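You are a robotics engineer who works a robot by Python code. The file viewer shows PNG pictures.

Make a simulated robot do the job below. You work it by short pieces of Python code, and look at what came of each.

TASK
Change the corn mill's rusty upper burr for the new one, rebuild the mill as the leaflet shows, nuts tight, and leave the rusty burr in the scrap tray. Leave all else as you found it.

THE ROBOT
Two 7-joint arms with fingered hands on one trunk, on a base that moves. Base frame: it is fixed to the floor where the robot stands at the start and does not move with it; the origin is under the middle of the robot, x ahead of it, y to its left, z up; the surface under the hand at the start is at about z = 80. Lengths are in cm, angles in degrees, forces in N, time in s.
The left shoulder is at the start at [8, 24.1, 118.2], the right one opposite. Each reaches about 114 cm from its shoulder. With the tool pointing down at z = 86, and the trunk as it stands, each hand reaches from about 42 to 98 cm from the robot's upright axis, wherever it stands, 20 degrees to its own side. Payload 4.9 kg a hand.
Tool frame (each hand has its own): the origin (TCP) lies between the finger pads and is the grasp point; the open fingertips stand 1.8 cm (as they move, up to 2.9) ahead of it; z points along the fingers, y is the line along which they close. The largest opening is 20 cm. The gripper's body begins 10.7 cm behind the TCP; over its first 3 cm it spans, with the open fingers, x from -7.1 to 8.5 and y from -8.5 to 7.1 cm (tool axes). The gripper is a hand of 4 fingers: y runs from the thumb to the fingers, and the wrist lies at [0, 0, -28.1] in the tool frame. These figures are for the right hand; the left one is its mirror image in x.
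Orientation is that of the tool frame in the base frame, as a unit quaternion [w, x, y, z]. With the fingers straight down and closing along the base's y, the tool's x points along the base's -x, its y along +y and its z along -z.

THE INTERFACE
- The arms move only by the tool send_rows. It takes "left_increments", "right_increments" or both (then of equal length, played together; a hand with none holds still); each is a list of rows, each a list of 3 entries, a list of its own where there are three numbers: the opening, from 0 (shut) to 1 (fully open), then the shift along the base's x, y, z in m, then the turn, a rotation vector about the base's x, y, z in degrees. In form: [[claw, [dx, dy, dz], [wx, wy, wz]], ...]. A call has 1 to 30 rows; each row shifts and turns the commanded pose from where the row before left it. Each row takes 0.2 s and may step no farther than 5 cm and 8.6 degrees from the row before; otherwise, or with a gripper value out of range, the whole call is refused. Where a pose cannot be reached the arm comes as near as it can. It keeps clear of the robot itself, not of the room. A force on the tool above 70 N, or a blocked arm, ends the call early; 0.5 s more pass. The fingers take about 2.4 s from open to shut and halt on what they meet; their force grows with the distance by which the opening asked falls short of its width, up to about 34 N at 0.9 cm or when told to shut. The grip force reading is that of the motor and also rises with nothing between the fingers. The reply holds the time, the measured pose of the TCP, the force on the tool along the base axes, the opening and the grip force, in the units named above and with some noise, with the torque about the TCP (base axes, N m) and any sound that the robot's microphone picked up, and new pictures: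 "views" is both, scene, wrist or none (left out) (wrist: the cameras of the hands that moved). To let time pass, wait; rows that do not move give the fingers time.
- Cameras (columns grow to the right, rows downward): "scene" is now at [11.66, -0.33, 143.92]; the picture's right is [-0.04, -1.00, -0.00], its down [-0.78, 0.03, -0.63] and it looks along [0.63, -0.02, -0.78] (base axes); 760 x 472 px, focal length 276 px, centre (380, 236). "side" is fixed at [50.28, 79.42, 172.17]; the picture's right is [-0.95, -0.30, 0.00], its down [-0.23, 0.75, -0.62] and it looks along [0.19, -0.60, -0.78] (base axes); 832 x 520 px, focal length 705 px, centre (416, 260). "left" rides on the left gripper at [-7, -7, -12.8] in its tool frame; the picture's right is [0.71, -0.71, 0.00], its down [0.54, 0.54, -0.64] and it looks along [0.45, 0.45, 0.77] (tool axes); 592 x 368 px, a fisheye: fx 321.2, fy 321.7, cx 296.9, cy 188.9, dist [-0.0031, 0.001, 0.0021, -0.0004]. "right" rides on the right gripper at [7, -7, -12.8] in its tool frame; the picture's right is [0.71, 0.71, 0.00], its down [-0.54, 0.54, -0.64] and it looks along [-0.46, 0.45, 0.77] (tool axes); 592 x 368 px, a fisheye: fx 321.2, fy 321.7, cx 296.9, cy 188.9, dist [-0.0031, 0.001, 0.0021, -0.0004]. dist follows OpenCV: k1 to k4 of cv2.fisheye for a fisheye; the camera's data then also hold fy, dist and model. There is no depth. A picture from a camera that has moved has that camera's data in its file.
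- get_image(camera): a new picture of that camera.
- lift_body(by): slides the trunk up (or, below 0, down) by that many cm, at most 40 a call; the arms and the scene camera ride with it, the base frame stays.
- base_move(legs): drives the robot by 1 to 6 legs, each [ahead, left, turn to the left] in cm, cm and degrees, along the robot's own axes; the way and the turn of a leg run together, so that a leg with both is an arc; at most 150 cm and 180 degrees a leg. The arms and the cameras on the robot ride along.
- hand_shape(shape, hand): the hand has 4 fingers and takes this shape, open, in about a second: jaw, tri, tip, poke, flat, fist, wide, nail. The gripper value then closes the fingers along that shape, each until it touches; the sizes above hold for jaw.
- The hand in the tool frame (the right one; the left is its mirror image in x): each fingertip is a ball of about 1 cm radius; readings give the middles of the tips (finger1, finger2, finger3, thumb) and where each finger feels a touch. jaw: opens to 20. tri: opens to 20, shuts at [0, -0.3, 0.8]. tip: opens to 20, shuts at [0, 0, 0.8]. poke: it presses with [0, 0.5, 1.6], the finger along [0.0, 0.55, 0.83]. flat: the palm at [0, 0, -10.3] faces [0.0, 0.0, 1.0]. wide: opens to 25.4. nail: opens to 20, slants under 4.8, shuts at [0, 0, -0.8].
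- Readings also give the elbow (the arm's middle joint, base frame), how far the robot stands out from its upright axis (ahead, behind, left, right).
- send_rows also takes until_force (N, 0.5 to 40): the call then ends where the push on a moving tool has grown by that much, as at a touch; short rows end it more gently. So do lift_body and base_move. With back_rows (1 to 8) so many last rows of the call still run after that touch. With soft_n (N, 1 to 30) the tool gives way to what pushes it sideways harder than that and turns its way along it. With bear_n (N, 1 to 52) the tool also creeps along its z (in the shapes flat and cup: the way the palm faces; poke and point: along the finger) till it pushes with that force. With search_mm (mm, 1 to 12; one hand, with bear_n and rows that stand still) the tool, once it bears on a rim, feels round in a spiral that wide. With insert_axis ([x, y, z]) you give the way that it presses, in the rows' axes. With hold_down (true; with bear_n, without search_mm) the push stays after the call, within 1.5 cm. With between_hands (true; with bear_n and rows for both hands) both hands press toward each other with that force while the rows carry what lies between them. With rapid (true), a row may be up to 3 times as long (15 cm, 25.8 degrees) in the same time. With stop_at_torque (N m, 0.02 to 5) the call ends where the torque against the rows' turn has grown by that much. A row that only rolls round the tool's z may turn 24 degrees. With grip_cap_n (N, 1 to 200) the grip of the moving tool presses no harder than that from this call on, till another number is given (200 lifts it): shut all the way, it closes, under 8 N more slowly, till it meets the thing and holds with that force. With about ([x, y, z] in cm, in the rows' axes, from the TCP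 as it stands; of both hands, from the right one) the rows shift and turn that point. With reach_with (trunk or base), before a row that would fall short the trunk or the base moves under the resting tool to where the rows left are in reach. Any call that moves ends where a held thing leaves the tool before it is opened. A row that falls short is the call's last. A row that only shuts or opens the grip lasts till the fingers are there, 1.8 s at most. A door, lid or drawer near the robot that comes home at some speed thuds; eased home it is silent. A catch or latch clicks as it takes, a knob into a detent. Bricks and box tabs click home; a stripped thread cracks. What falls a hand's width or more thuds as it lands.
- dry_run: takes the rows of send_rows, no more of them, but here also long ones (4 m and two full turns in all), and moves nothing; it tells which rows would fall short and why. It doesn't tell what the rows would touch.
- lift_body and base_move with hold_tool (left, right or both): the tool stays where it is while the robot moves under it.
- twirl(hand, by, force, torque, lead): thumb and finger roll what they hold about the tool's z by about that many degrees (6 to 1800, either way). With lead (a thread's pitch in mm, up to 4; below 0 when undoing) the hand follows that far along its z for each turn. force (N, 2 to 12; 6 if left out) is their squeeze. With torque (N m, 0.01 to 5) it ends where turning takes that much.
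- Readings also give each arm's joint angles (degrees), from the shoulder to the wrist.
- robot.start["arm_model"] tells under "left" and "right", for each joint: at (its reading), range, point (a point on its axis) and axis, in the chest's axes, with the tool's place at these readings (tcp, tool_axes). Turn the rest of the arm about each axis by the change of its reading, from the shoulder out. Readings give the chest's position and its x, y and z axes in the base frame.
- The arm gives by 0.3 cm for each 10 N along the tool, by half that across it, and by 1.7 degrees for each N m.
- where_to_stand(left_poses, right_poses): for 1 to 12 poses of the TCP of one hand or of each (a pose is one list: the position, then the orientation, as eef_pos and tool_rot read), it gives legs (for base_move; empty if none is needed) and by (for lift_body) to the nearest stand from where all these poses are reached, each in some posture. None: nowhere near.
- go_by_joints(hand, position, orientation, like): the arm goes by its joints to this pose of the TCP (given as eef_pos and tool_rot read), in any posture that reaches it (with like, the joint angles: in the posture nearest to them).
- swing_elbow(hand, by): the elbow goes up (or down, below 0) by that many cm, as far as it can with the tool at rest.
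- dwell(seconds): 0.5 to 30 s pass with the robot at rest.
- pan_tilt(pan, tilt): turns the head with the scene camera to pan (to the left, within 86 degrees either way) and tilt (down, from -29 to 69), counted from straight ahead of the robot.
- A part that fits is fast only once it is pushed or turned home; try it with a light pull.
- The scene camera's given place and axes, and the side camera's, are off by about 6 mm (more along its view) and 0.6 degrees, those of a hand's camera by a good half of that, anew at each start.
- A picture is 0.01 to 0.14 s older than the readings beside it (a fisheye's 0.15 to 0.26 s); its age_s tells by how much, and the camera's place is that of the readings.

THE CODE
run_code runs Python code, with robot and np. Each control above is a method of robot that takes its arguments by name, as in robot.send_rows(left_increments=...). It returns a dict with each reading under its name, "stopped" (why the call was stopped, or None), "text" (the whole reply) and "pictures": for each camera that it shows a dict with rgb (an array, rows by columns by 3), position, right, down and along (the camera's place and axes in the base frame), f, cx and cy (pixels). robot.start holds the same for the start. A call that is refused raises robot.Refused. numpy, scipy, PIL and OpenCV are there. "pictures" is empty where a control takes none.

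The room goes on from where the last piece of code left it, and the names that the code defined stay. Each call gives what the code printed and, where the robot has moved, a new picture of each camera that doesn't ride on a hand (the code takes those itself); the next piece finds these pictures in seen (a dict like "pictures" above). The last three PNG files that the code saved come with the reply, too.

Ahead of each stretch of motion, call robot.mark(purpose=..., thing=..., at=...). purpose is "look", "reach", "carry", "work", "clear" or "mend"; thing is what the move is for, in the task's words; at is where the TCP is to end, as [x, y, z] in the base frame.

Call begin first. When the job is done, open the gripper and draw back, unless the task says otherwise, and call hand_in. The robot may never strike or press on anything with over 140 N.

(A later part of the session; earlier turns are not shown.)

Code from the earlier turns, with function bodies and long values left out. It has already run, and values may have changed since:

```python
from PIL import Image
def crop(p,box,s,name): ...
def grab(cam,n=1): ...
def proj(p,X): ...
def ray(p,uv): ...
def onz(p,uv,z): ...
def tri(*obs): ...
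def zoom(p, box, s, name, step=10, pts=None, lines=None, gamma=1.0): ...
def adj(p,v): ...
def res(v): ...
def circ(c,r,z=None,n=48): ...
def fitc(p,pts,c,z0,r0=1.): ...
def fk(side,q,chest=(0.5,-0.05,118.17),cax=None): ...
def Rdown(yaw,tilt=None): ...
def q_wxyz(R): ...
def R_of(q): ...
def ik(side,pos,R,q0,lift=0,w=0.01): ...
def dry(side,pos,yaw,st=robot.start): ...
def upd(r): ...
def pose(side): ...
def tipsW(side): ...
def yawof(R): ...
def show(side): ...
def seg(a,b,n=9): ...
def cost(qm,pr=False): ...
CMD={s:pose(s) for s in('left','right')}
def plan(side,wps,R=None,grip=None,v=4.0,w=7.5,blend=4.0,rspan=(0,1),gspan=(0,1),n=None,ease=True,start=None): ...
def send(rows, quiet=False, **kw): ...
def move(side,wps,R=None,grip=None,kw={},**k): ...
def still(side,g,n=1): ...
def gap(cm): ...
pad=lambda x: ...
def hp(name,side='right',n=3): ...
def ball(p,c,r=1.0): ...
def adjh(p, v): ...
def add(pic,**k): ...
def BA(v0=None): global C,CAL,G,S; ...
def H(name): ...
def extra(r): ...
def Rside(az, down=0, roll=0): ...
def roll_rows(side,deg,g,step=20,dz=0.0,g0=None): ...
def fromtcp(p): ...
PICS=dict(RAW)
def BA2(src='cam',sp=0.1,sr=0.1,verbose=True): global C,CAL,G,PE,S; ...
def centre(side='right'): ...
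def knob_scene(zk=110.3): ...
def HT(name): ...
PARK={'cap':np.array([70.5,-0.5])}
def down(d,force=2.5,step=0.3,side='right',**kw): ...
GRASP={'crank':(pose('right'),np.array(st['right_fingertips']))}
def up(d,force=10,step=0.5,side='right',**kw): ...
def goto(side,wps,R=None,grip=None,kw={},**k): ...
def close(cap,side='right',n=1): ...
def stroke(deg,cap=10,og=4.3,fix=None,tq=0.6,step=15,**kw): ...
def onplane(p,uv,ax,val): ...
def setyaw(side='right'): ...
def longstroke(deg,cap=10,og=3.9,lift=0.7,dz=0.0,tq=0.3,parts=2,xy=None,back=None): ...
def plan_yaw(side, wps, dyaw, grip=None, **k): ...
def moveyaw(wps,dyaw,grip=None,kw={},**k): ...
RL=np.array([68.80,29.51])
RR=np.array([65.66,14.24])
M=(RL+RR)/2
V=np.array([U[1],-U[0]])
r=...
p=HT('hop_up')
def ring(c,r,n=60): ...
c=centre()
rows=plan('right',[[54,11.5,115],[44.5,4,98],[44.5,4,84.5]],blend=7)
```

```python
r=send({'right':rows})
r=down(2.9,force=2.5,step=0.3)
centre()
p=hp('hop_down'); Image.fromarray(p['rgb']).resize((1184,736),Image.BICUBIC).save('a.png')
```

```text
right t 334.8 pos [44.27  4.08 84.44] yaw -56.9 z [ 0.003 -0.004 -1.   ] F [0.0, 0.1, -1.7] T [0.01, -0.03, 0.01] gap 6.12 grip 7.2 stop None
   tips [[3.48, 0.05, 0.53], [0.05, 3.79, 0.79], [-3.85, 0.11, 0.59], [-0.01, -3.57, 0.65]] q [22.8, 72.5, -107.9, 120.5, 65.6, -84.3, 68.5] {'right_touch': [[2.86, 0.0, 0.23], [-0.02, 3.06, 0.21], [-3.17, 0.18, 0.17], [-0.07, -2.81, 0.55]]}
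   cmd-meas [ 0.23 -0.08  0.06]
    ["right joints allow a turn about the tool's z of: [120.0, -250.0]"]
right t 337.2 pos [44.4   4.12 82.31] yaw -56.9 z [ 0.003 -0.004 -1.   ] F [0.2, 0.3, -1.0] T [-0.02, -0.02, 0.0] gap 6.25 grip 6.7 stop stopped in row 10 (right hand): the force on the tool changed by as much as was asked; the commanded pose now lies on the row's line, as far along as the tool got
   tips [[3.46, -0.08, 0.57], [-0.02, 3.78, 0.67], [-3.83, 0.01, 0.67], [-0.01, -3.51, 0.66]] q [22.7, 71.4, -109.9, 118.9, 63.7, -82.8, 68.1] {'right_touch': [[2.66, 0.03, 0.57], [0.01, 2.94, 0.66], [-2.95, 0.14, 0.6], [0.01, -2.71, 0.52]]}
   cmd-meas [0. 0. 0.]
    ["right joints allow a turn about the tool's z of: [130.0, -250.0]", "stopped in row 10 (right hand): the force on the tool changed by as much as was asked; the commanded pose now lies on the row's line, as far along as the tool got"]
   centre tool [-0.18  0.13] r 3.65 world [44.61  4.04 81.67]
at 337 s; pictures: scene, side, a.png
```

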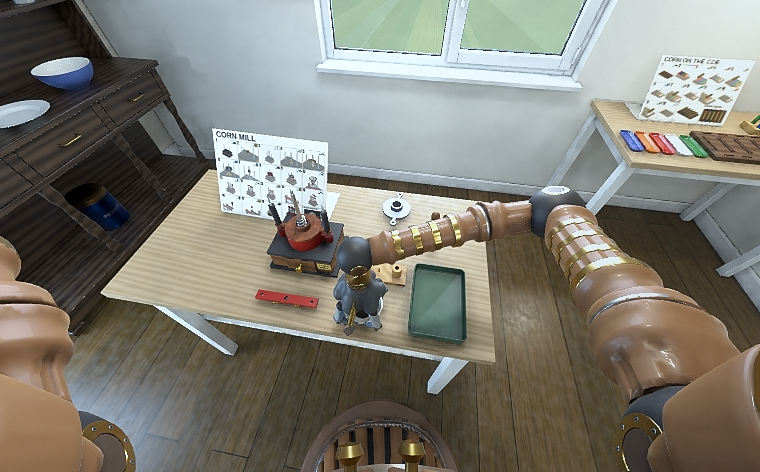

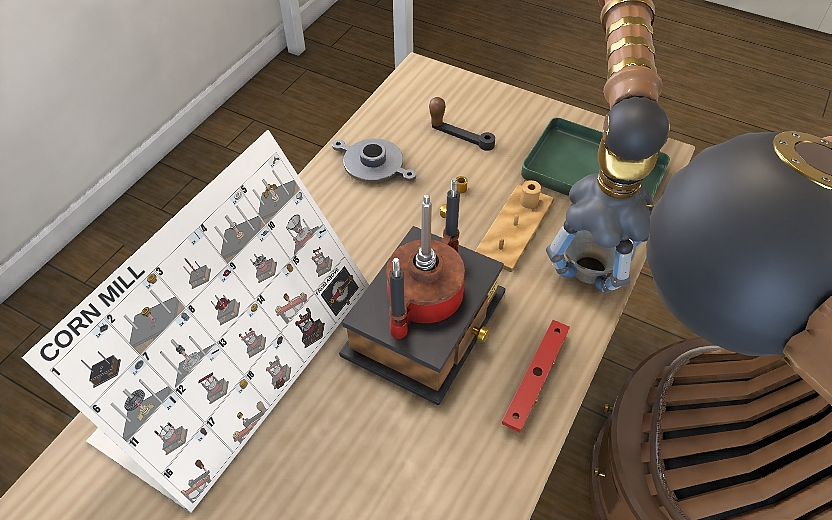

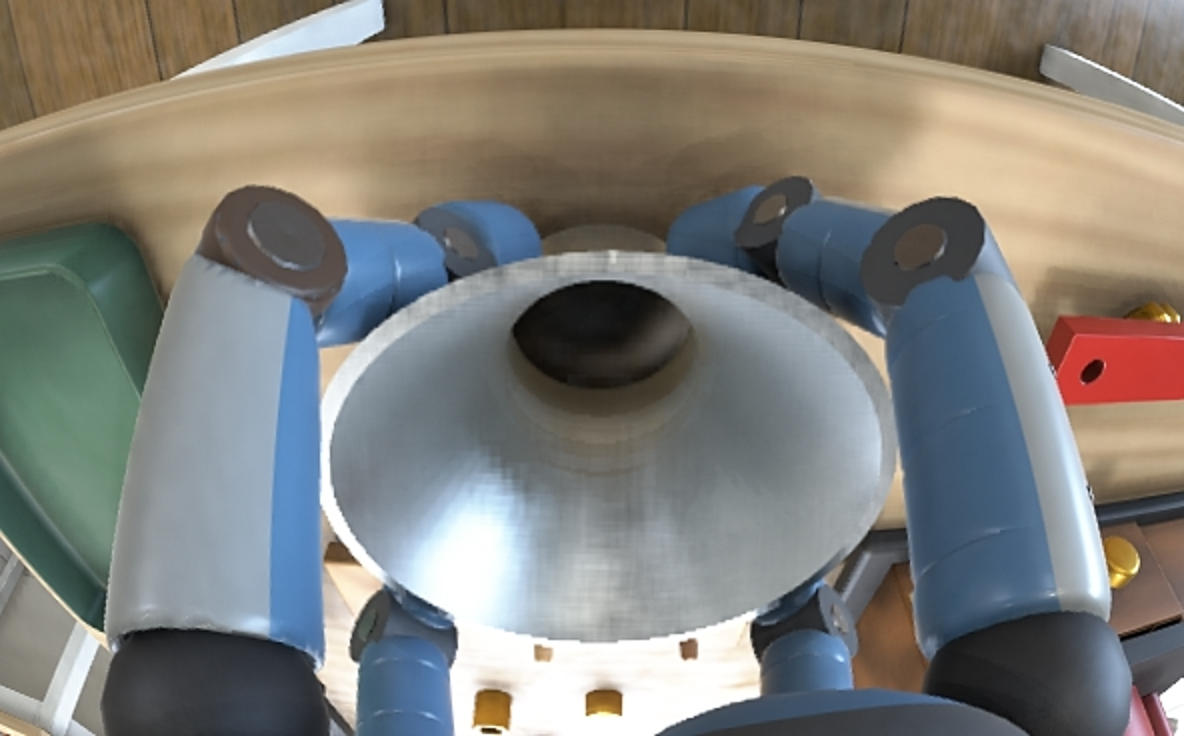

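```python
PARK['hopper']=pose('right'); setyaw()
robot.mark(purpose='clear',thing='hopper',at=[44.4,4.1,91])
P=pose('right')[0]
rows=still('right',gap(14),1)
r=send({'right':rows},quiet=True)
r=move('right',[[P[0],P[1],90.5]],v=3,kw=dict(quiet=True))
p=hp('hopper_parked',n=1)
robot.mark(purpose='reach',thing='right sleeve',at=[RR[0],RR[1],101.8])
r=move('right',[[50,6.5,104],[RR[0],RR[1],111.5],[RR[0],RR[1],107.0]],Rdown(-56.8),gap(4.5),blend=[7,3],gspan=(0.1,0.7))
p=hp('slR_above'); 
t=HT('slR_above')
zoom(t,(200,80,400,260),5,'a.png',step=20,lines=[ring([RR[0],RR[1],102.05],0.85),ring([RR[0],RR[1],104.55],0.4)])
Image.fromarray(PICS['hopper_parked']['rgb']).resize((1184,736),Image.BICUBIC).save('b.png')
```

```text
right t 343.3 pos [ 65.63  14.16 107.05] yaw -56.9 z [ 0.003 -0.004 -1.   ] F [0.0, 0.1, 0.5] T [0.0, 0.01, 0.01] gap 4.79 grip 5.1 stop None
   tips [[3.09, 0.04, 0.65], [-0.09, 3.12, 0.76], [-3.15, 0.11, 0.74], [0.0, -3.23, 0.73]] q [7.1, 87.5, -84.8, 85.8, 86.9, -95.0, 45.3] {}
   cmd-meas [ 0.03  0.08 -0.05]
    ["right joints allow a turn about the tool's z of: [130.0, -210.0]"]
at 343 s; pictures: scene, side, a.png, b.png
```

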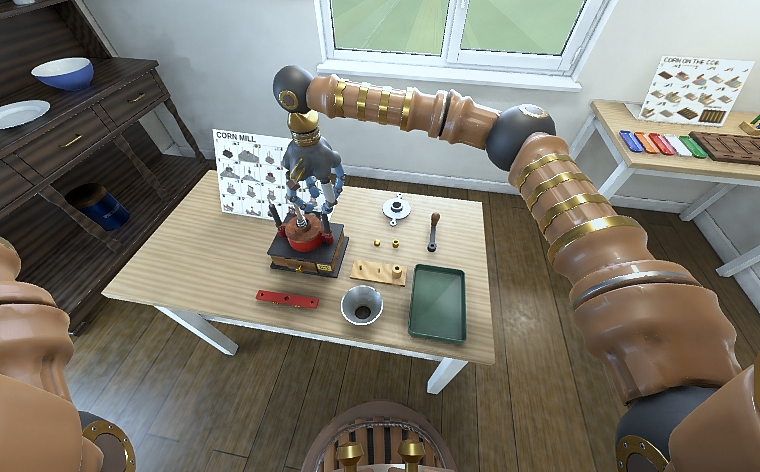

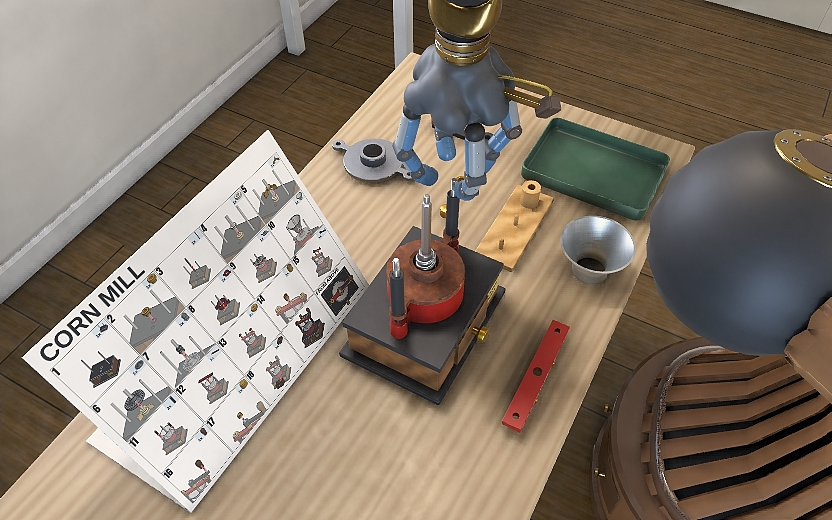

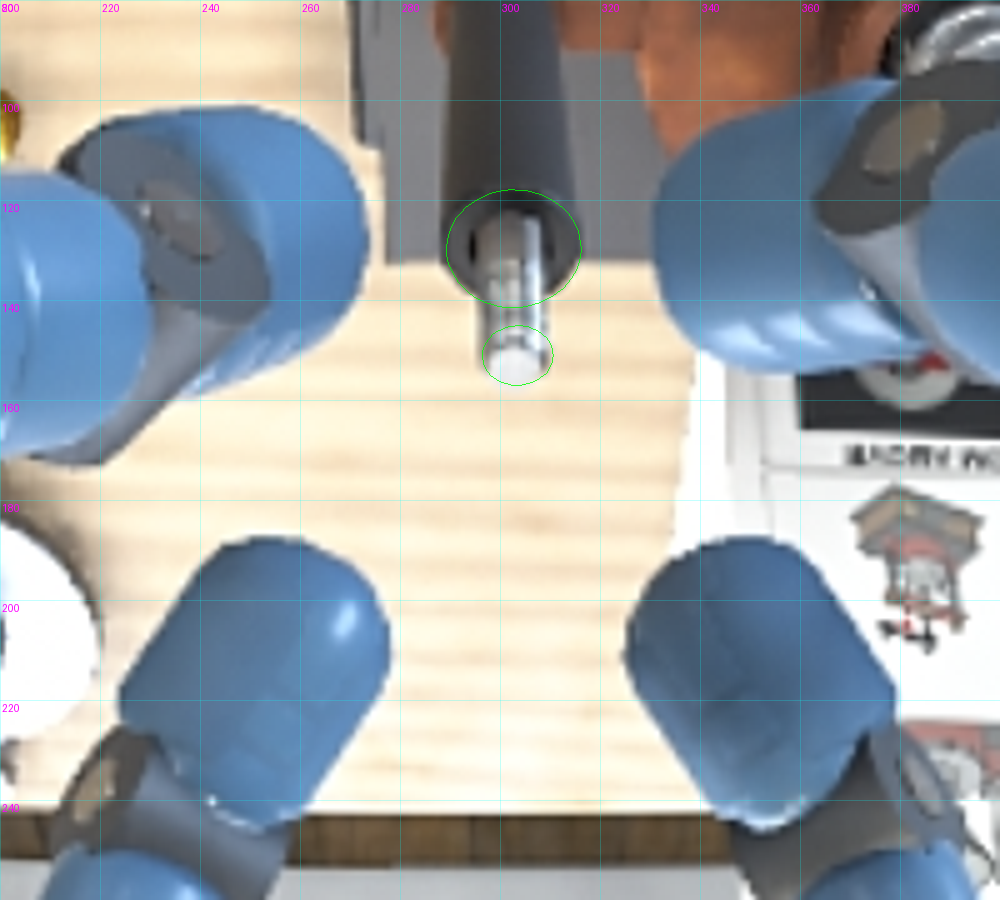

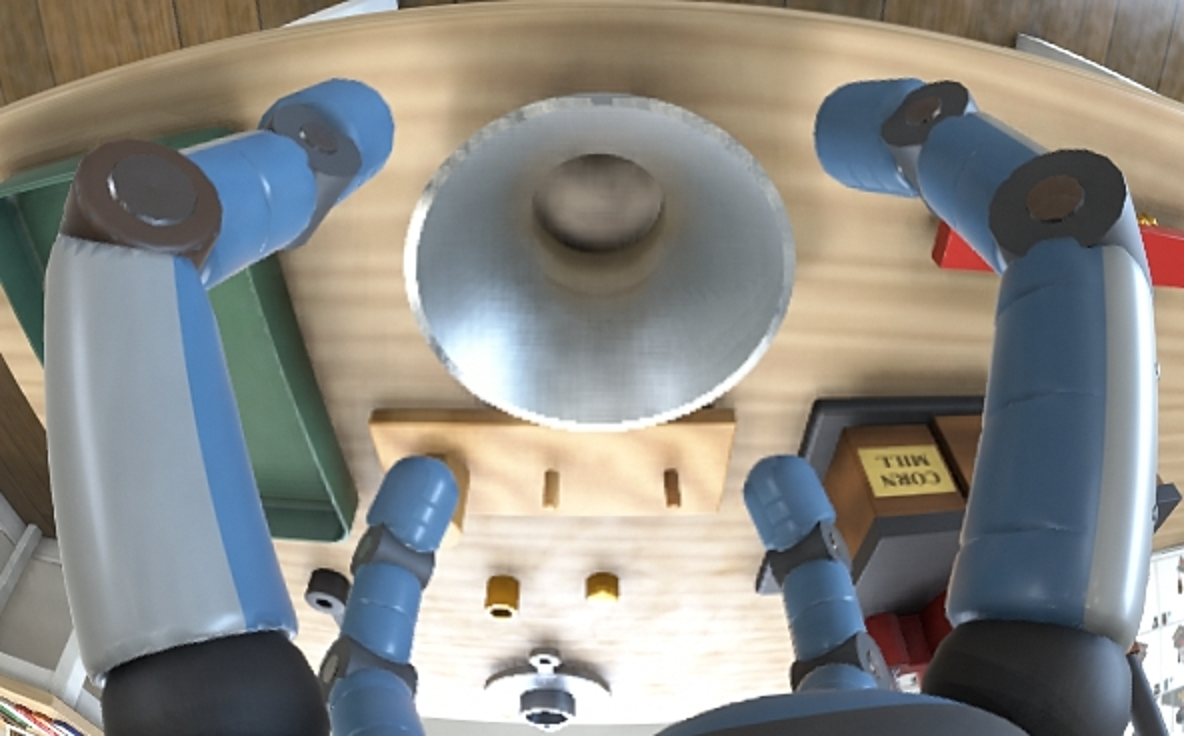

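```python
r=goto('right',[[RR[0],RR[1],101.5]],None,gap(3.8),kw=dict(until_force=4),v=1.5)
if not r['stopped']:
    r=close(8); c=centre(); GRASP['slR']=pose('right')
    hp('slR_grip')
    robot.mark(purpose='carry',thing='right sleeve',at=[57.92,-1.54,89.0])
    P=CMD['right'][0]
    r=move('right',[[P[0],P[1],113.5]],kw=dict(until_force=6),v=2.5); centre()
p=hp('slR_up'); Image.fromarray(p['rgb']).resize((1184,736),Image.BICUBIC).save('a.png')
```

```text
right t 346.1 pos [ 65.58  14.36 101.41] yaw -56.9 z [ 0.003 -0.004 -1.   ] F [1.3, 1.0, 0.4] T [0.02, 0.03, 0.0] gap 3.76 grip 0.1 stop None
   tips [[2.99, 0.11, 0.86], [0.07, 2.96, 0.78], [-2.93, 0.0, 0.81], [-0.03, -2.93, 0.93]] q [7.1, 83.9, -87.8, 85.5, 83.5, -91.6, 45.0] {}
   cmd-meas [ 0.08 -0.12  0.09]
    ["right joints allow a turn about the tool's z of: [130.0, -210.0]"]
right t 348.0 pos [ 65.55  14.34 101.4 ] yaw -56.9 z [ 0.003 -0.004 -1.   ] F [-1.0, -1.5, 0.3] T [-0.02, 0.04, -0.02] gap 1.12 grip 7.5 stop None
   tips [[1.61, -0.04, 0.82], [0.01, 1.66, 0.8], [-1.55, 0.04, 0.8], [0.06, -1.47, 0.89]] q [7.1, 83.9, -87.9, 85.5, 83.5, -91.7, 45.0] {'right_touch': [[0.92, 0.14, 0.83], [-0.07, 1.0, 0.85], [-0.94, 0.05, 0.76], [-0.12, -0.82, 0.89]]}
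   cmd-meas [ 0.11 -0.1   0.1 ]
    ["right joints allow a turn about the tool's z of: [130.0, -210.0]"]
   centre tool [0.03 0.09] r 1.57 world [ 65.61  14.42 100.57]
right t 353.3 pos [ 65.7   14.27 113.48] yaw -56.9 z [ 0.003 -0.004 -1.   ] F [-0.1, -0.1, -1.7] T [0.02, 0.0, -0.02] gap 1.07 grip 8.3 stop None
   tips [[1.54, 0.05, 0.78], [-0.15, 1.76, 0.85], [-1.7, -0.03, 0.87], [0.06, -1.47, 0.89]] q [6.6, 91.9, -81.6, 84.8, 90.8, -98.4, 45.3] {'right_touch': [[0.78, 0.25, 0.7], [-0.26, 1.06, 0.8], [-1.0, 0.03, 0.9], [-0.01, -0.68, 0.85]]}
   cmd-meas [-0.04 -0.03  0.02]
    ["right joints allow a turn about the tool's z of: [130.0, -210.0]"]
   centre tool [-0.08  0.14] r 1.62 world [ 65.87  14.27 112.63]
at 353 s; pictures: scene, side, a.png
```

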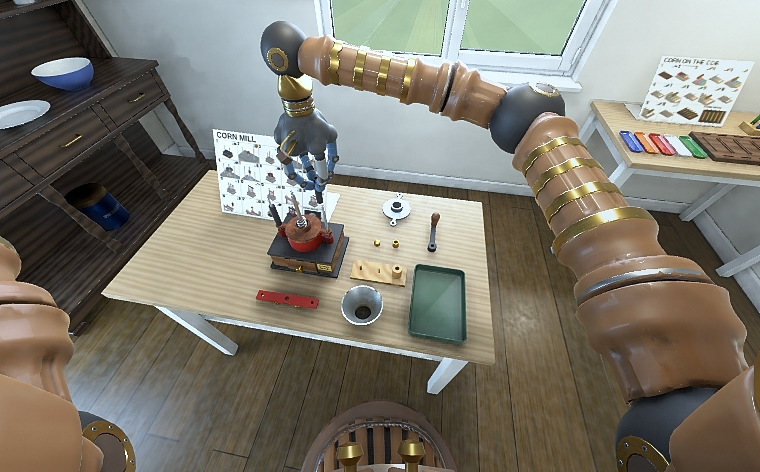

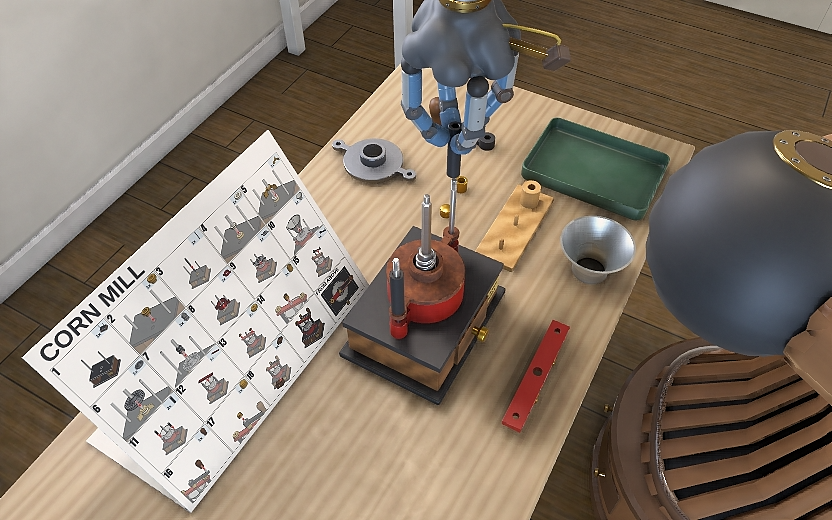

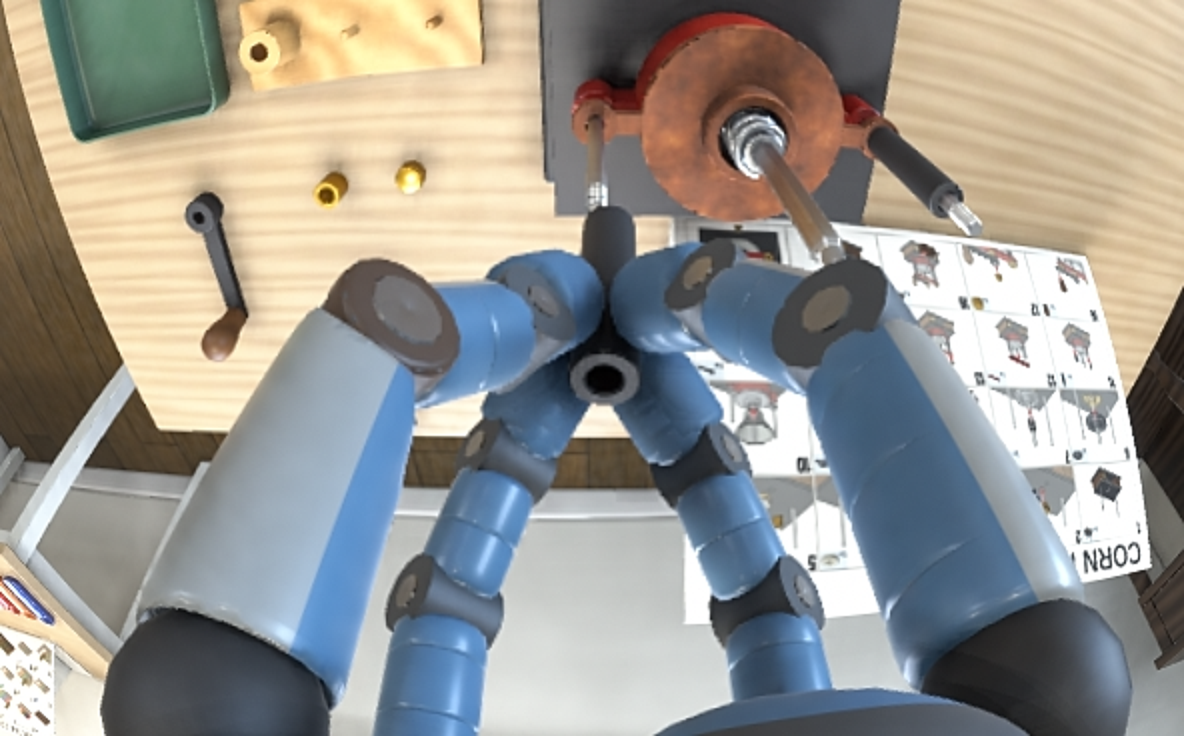

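```python
peg1=np.array([59.15,4.37]); peg2=np.array([57.92,-1.54])
r=move('right',[[61,4.5,112],[peg2[0]-0.15,peg2[1]-0.1,101],[peg2[0]-0.15,peg2[1]-0.1,92.0]],blend=6)
p=hp('slR_peg'); t=HT('slR_peg'); c=centre()
s=grab('side',4); PICS['s_slR_peg']=s; sa=adj(s,CAL[:6])
zoom(t,(260,50,345,215),6,'a.png',step=10,lines=[ring([peg2[0],peg2[1],83.6],0.3),ring([peg2[0],peg2[1],81.5],0.3),ring([c[0],c[1],pose('right')[0][2]-7.3],0.85),ring([c[0],c[1],pose('right')[0][2]+0.65],0.85)])
zoom(sa,(480,150,560,260),9,'b.png',step=10,lines=[ring([peg2[0],peg2[1],83.6],0.3),ring([peg2[0],peg2[1],81.5],0.3),ring([peg1[0],peg1[1],83.6],0.3),ring([c[0],c[1],pose('right')[0][2]-7.3],0.85),ring([c[0],c[1],pose('right')[0][2]+0.65],0.85)])
```

```text
right t 356.0 pos [57.84 -1.52 92.01] yaw -56.9 z [ 0.003 -0.004 -1.   ] F [0.3, -0.6, -1.4] T [0.01, 0.0, 0.0] gap 1.16 grip 7.8 stop None
   tips [[1.47, -0.01, 0.68], [-0.01, 1.76, 0.78], [-1.73, 0.08, 0.85], [0.05, -1.37, 0.84]] q [29.5, 77.6, -97.4, 110.9, 75.5, -87.6, 49.3] {'right_touch': [[0.8, 0.29, 0.78], [-0.04, 1.08, 0.75], [-1.01, 0.1, 0.8], [0.0, -0.76, 0.8]]}
   cmd-meas [-0.07 -0.12 -0.01]
    ["right joints allow a turn about the tool's z of: [130.0, -220.0]"]
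   centre tool [-0.13  0.19] r 1.59 world [58.07 -1.53 91.22]
at 356 s; pictures: scene, side, a.png, b.png
```

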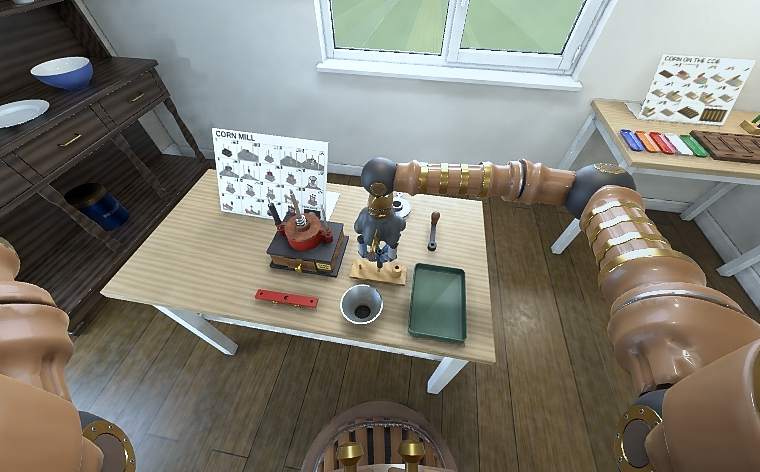

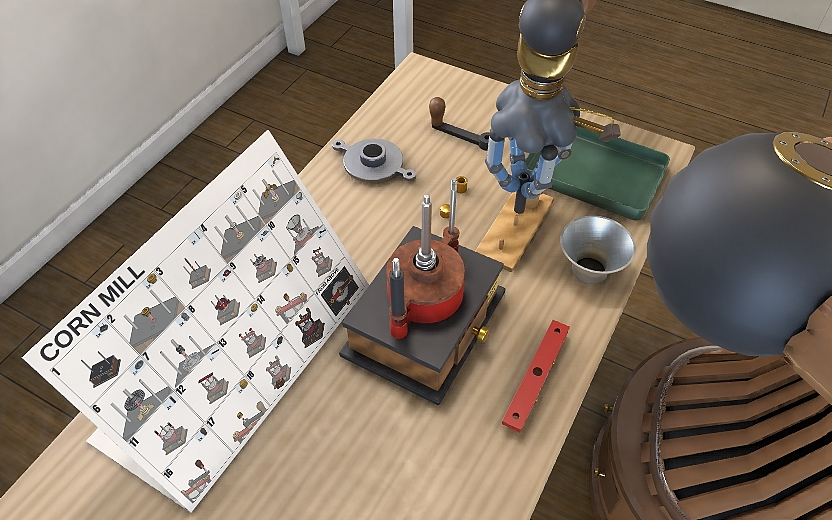

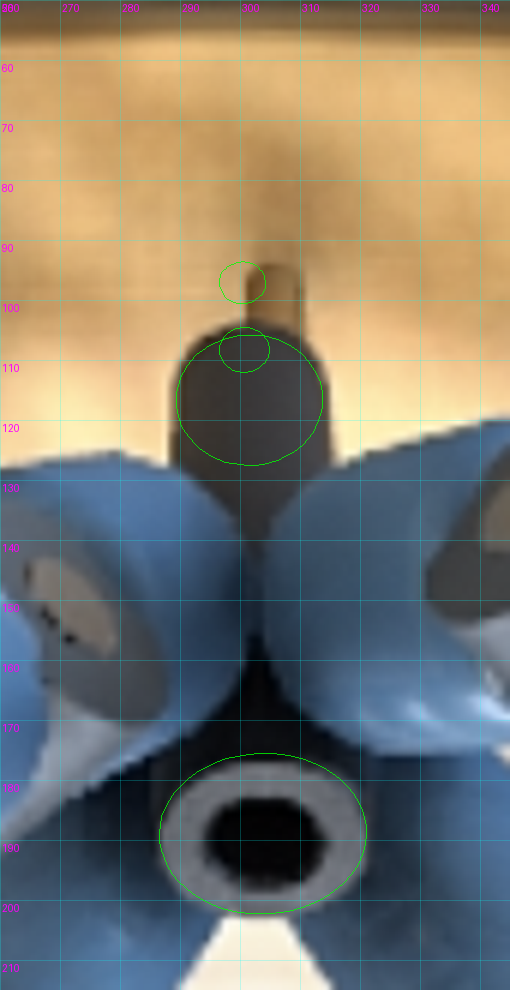

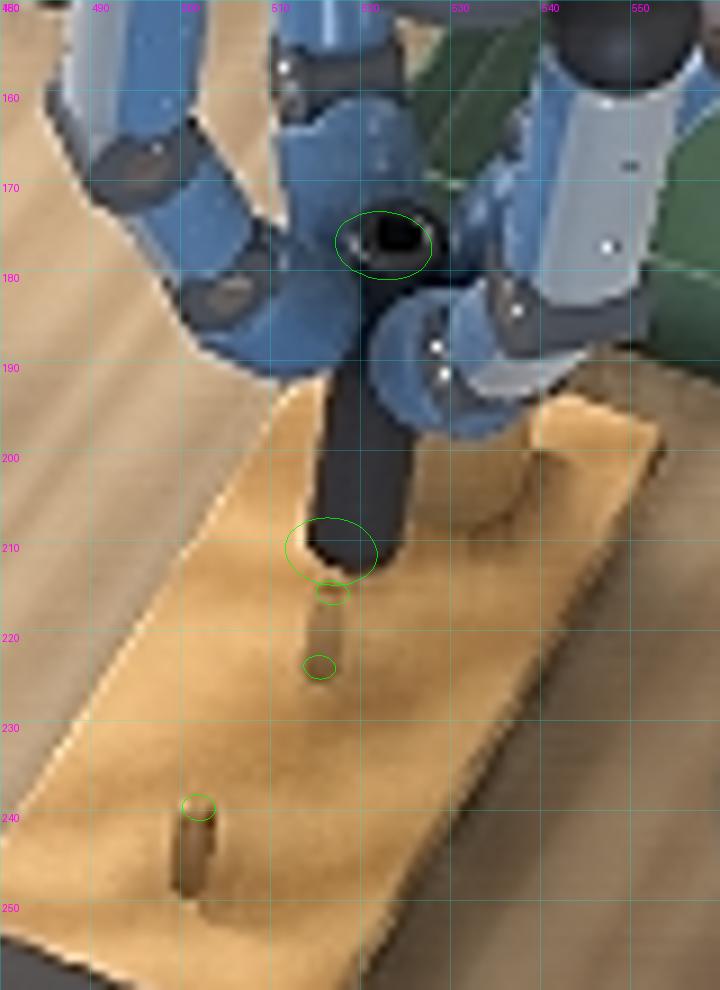

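```python
P=pose('right')[0]
r=goto('right',[[P[0]+0.21,P[1]+0.35,91.3]])
peg2=np.array([58.06,-1.14])
def slview(name,peg,off=np.zeros(2),L=7.3,zs=(83.6,81.5),pr=0.36,sbox=None):
    p=hp(name); t=HT(name); c=centre(); z=pose('right')[0][2]
    s=grab('side',4); PICS['s_'+name]=s; sa=adj(s,CAL[:6])
    b=c[:2]+off
    ln=[ring([peg[0],peg[1],zz],pr) for zz in zs]+[ring([b[0],b[1],z-L],0.85),ring([c[0],c[1],z+0.65],0.85)]
    A=zoom(t,(270,85,335,210),8,None,step=10,lines=ln)
    u,v=proj(sa,[[b[0],b[1],z-L]])[0]
    B=zoom(sa,(u-25,v-45,u+25,v+26),14,None,step=10,lines=ln)
    im=Image.new('RGB',(A.width+B.width,max(A.height,B.height))); im.paste(A,(0,0)); im.paste(B,(A.width,0)); im.save('a.png')
    print('foot',b.round(2),'peg',peg,'d',(peg-b).round(2))
slview('slR_peg2',peg2,-0.22*V[:2])
```

```text
right t 356.6 pos [58.08 -1.15 91.22] yaw -56.9 z [-0.    -0.004 -1.   ] F [-0.2, 0.0, -0.8] T [0.0, 0.02, -0.01] gap 1.23 grip 7.7 stop None
   tips [[1.47, -0.01, 0.68], [-0.01, 1.76, 0.78], [-1.73, 0.08, 0.85], [0.05, -1.37, 0.84]] q [29.0, 77.1, -97.8, 110.0, 74.9, -87.3, 49.1] {'right_touch': [[0.78, 0.29, 0.81], [-0.14, 1.08, 0.87], [-0.95, 0.13, 0.72], [0.0, -0.69, 0.73]]}
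   cmd-meas [-0.03 -0.02  0.08]
    ["right joints allow a turn about the tool's z of: [130.0, -220.0]"]
   centre tool [-0.13  0.19] r 1.59 world [58.31 -1.16 90.43]
foot [58.09 -1.11] peg [58.06 -1.14] d [-0.03 -0.03]
at 357 s; pictures: scene, side, a.png
```

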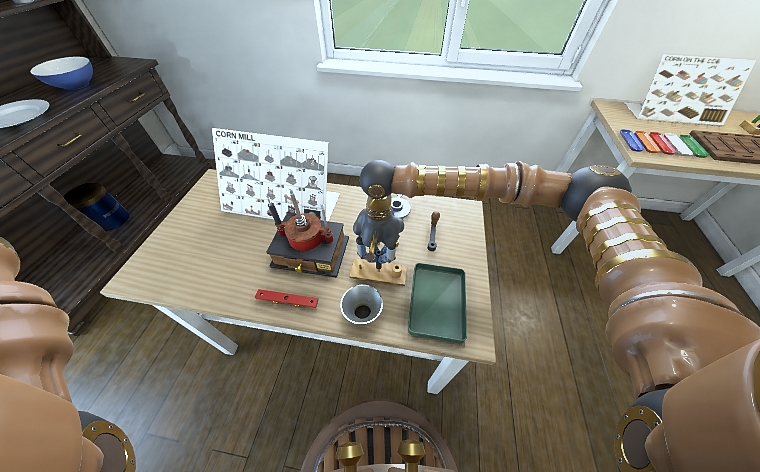

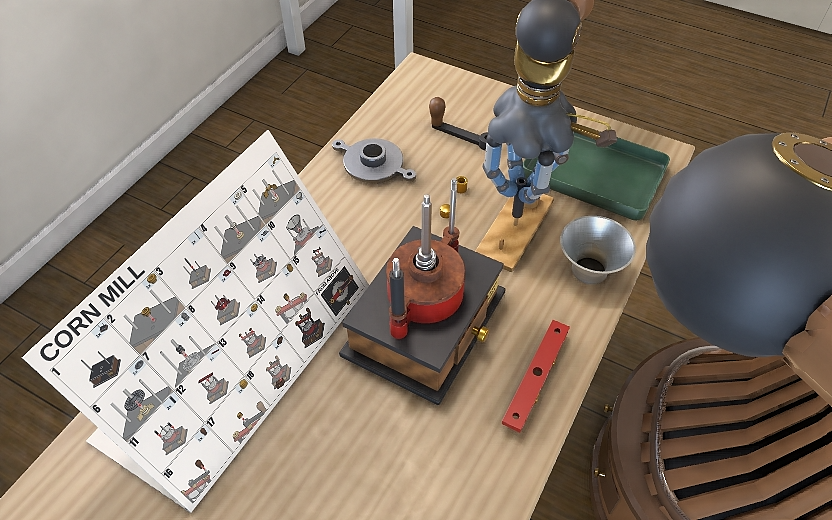

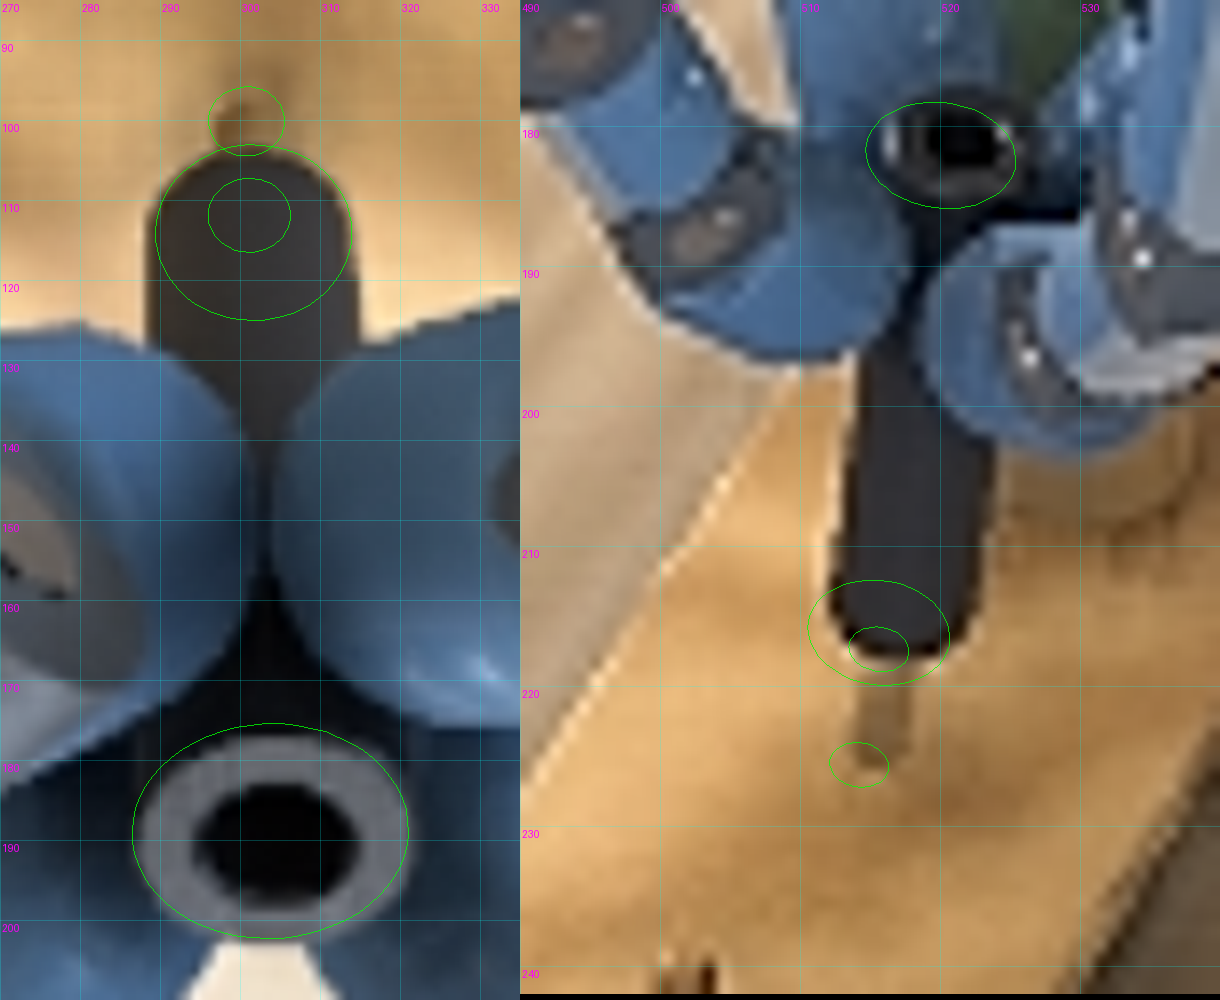

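```python
r=down(3.2,force=2.5,step=0.3)
slview('slR_peg3',peg2,-0.22*V[:2])
```

```text
right t 359.2 pos [57.96 -1.35 88.64] yaw -56.7 z [ 0.002 -0.005 -1.   ] F [-0.3, -0.5, -0.5] T [-0.01, 0.02, 0.0] gap 1.16 grip 7.9 stop stopped in row 11 (right hand): the force on the tool changed by as much as was asked; the commanded pose now lies on the row's line, as far along as the tool got
   tips [[1.65, -0.08, 0.74], [-0.01, 1.76, 0.78], [-1.73, 0.08, 0.85], [-0.03, -1.48, 0.98]] q [29.1, 75.3, -99.4, 108.9, 72.7, -86.2, 48.5] {'right_touch': [[0.93, 0.2, 0.85], [-0.11, 1.1, 0.75], [-0.94, 0.13, 0.81], [-0.07, -0.67, 0.88]]}
   cmd-meas [0. 0. 0.]
    ["right joints allow a turn about the tool's z of: [140.0, -220.0]", "stopped in row 11 (right hand): the force on the tool changed by as much as was asked; the commanded pose now lies on the row's line, as far along as the tool got"]
   centre tool [-0.03  0.14] r 1.66 world [58.09 -1.31 87.8 ]
foot [57.88 -1.26] peg [58.06 -1.14] d [0.18 0.12]
at 359 s; pictures: scene, side, a.png
```

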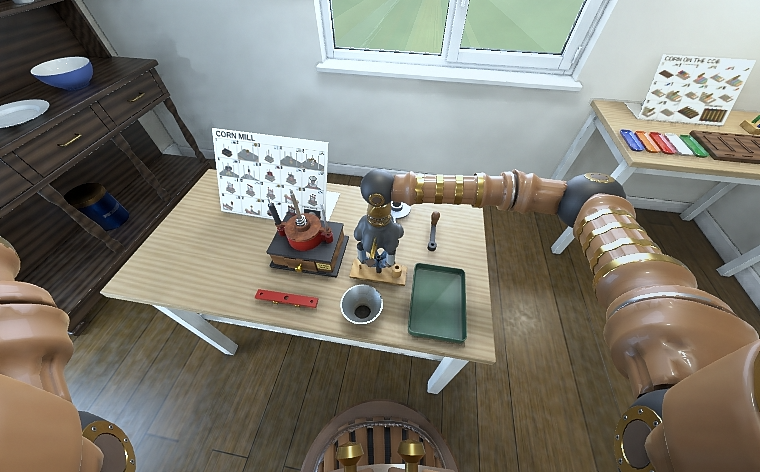

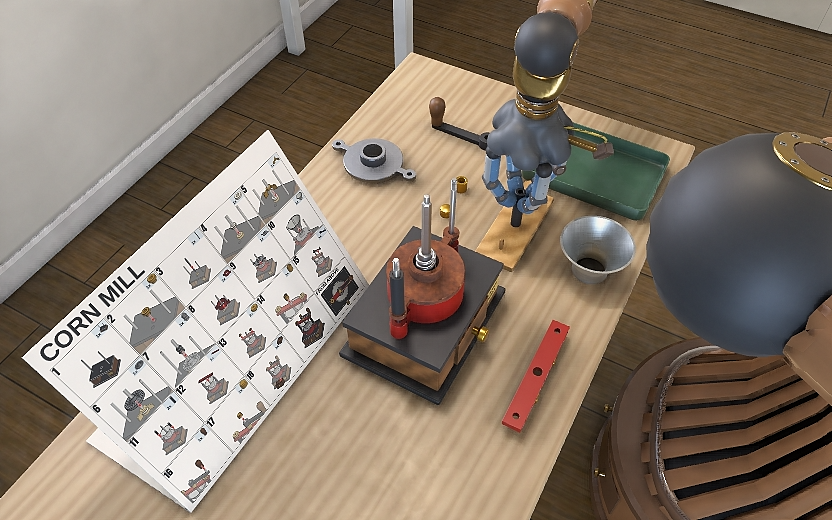

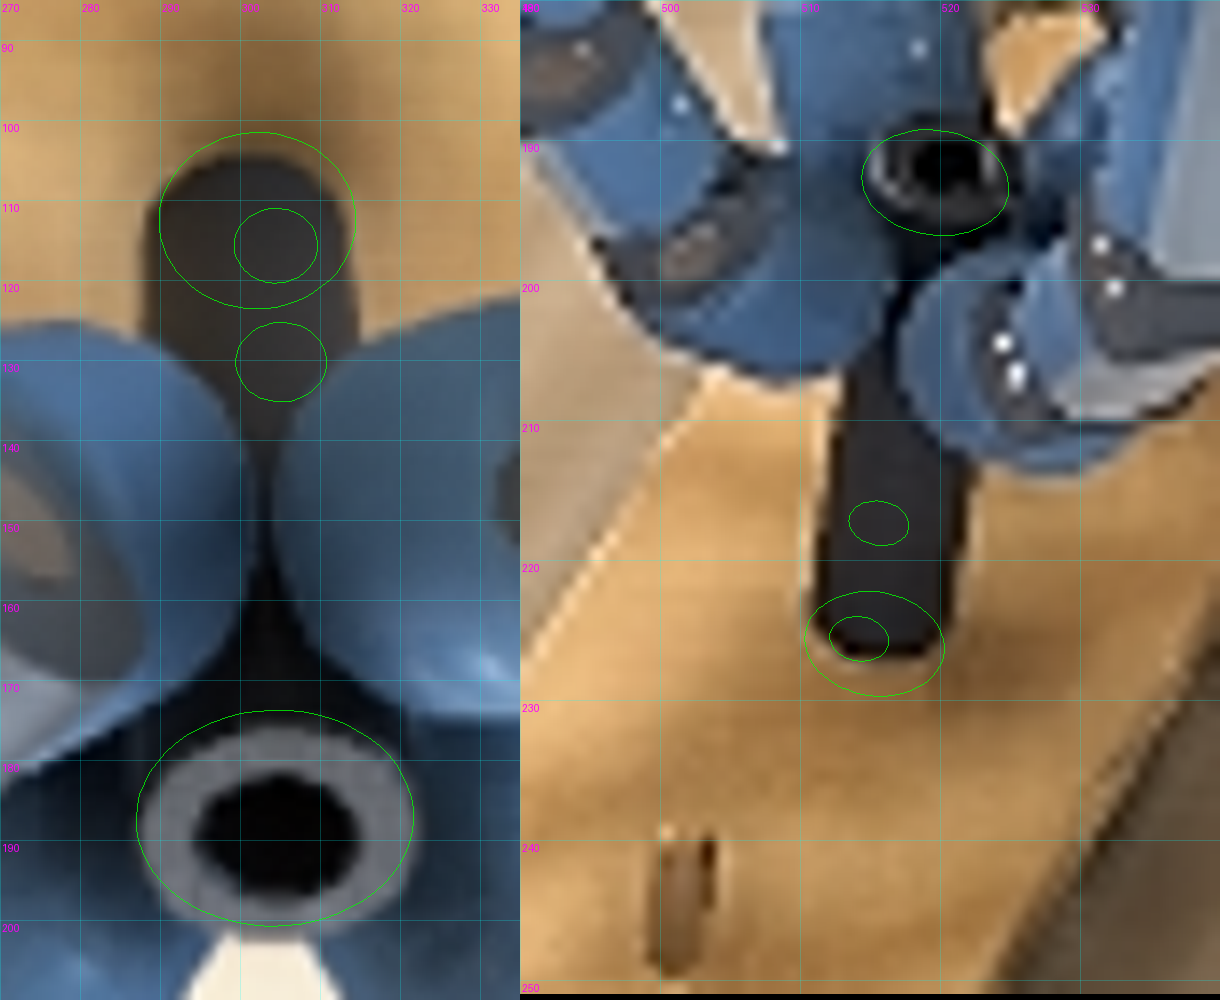

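```python
PARK['slR']=pose('right'); setyaw(); P=pose('right')[0]
robot.mark(purpose='clear',thing='right sleeve',at=[P[0],P[1],93])
r=send({'right':still('right',gap(4.2),1)},quiet=True)
r=move('right',[[P[0],P[1],93]],v=2.5,kw=dict(quiet=True))
hp('slR_parked')
robot.mark(purpose='reach',thing='left sleeve',at=[RL[0],RL[1],101.5])
r=move('right',[[59,1,108],[64,15,115],[RL[0],RL[1],114.5],[RL[0],RL[1],107.0]],Rdown(-56.8),blend=[6,7,3.5])
hp('slL_above')
t=HT('slL_above')
zoom(t,(200,80,400,260),5,'a.png',step=20,lines=[ring([RL[0],RL[1],102.05],0.85),ring([RL[0],RL[1],104.55],0.4)])
t=HT('slR_parked')
zoom(t,(270,60,410,180),7,'b.png',step=10,lines=[ring([peg1[0],peg1[1],zz],0.36) for zz in (81.5,83.6)]+[ring([peg2[0],peg2[1],zz],0.85) for zz in (81.4,89.3)])
```

```text
right t 365.1 pos [ 68.73  29.82 107.  ] yaw -56.7 z [-0.    -0.004 -1.   ] F [0.4, -0.5, 0.4] T [0.0, -0.04, -0.02] gap 4.28 grip 0.0 stop None
   tips [[3.11, 0.01, 0.82], [-0.03, 3.13, 0.79], [-2.95, 0.0, 0.79], [-0.04, -3.14, 0.77]] q [-16.1, 89.7, -85.5, 53.4, 86.8, -93.3, 36.2] {}
   cmd-meas [ 0.07 -0.31  0.  ]
    ["right joints allow a turn about the tool's z of: [140.0, -200.0]"]
at 365 s; pictures: scene, side, a.png, b.png
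```

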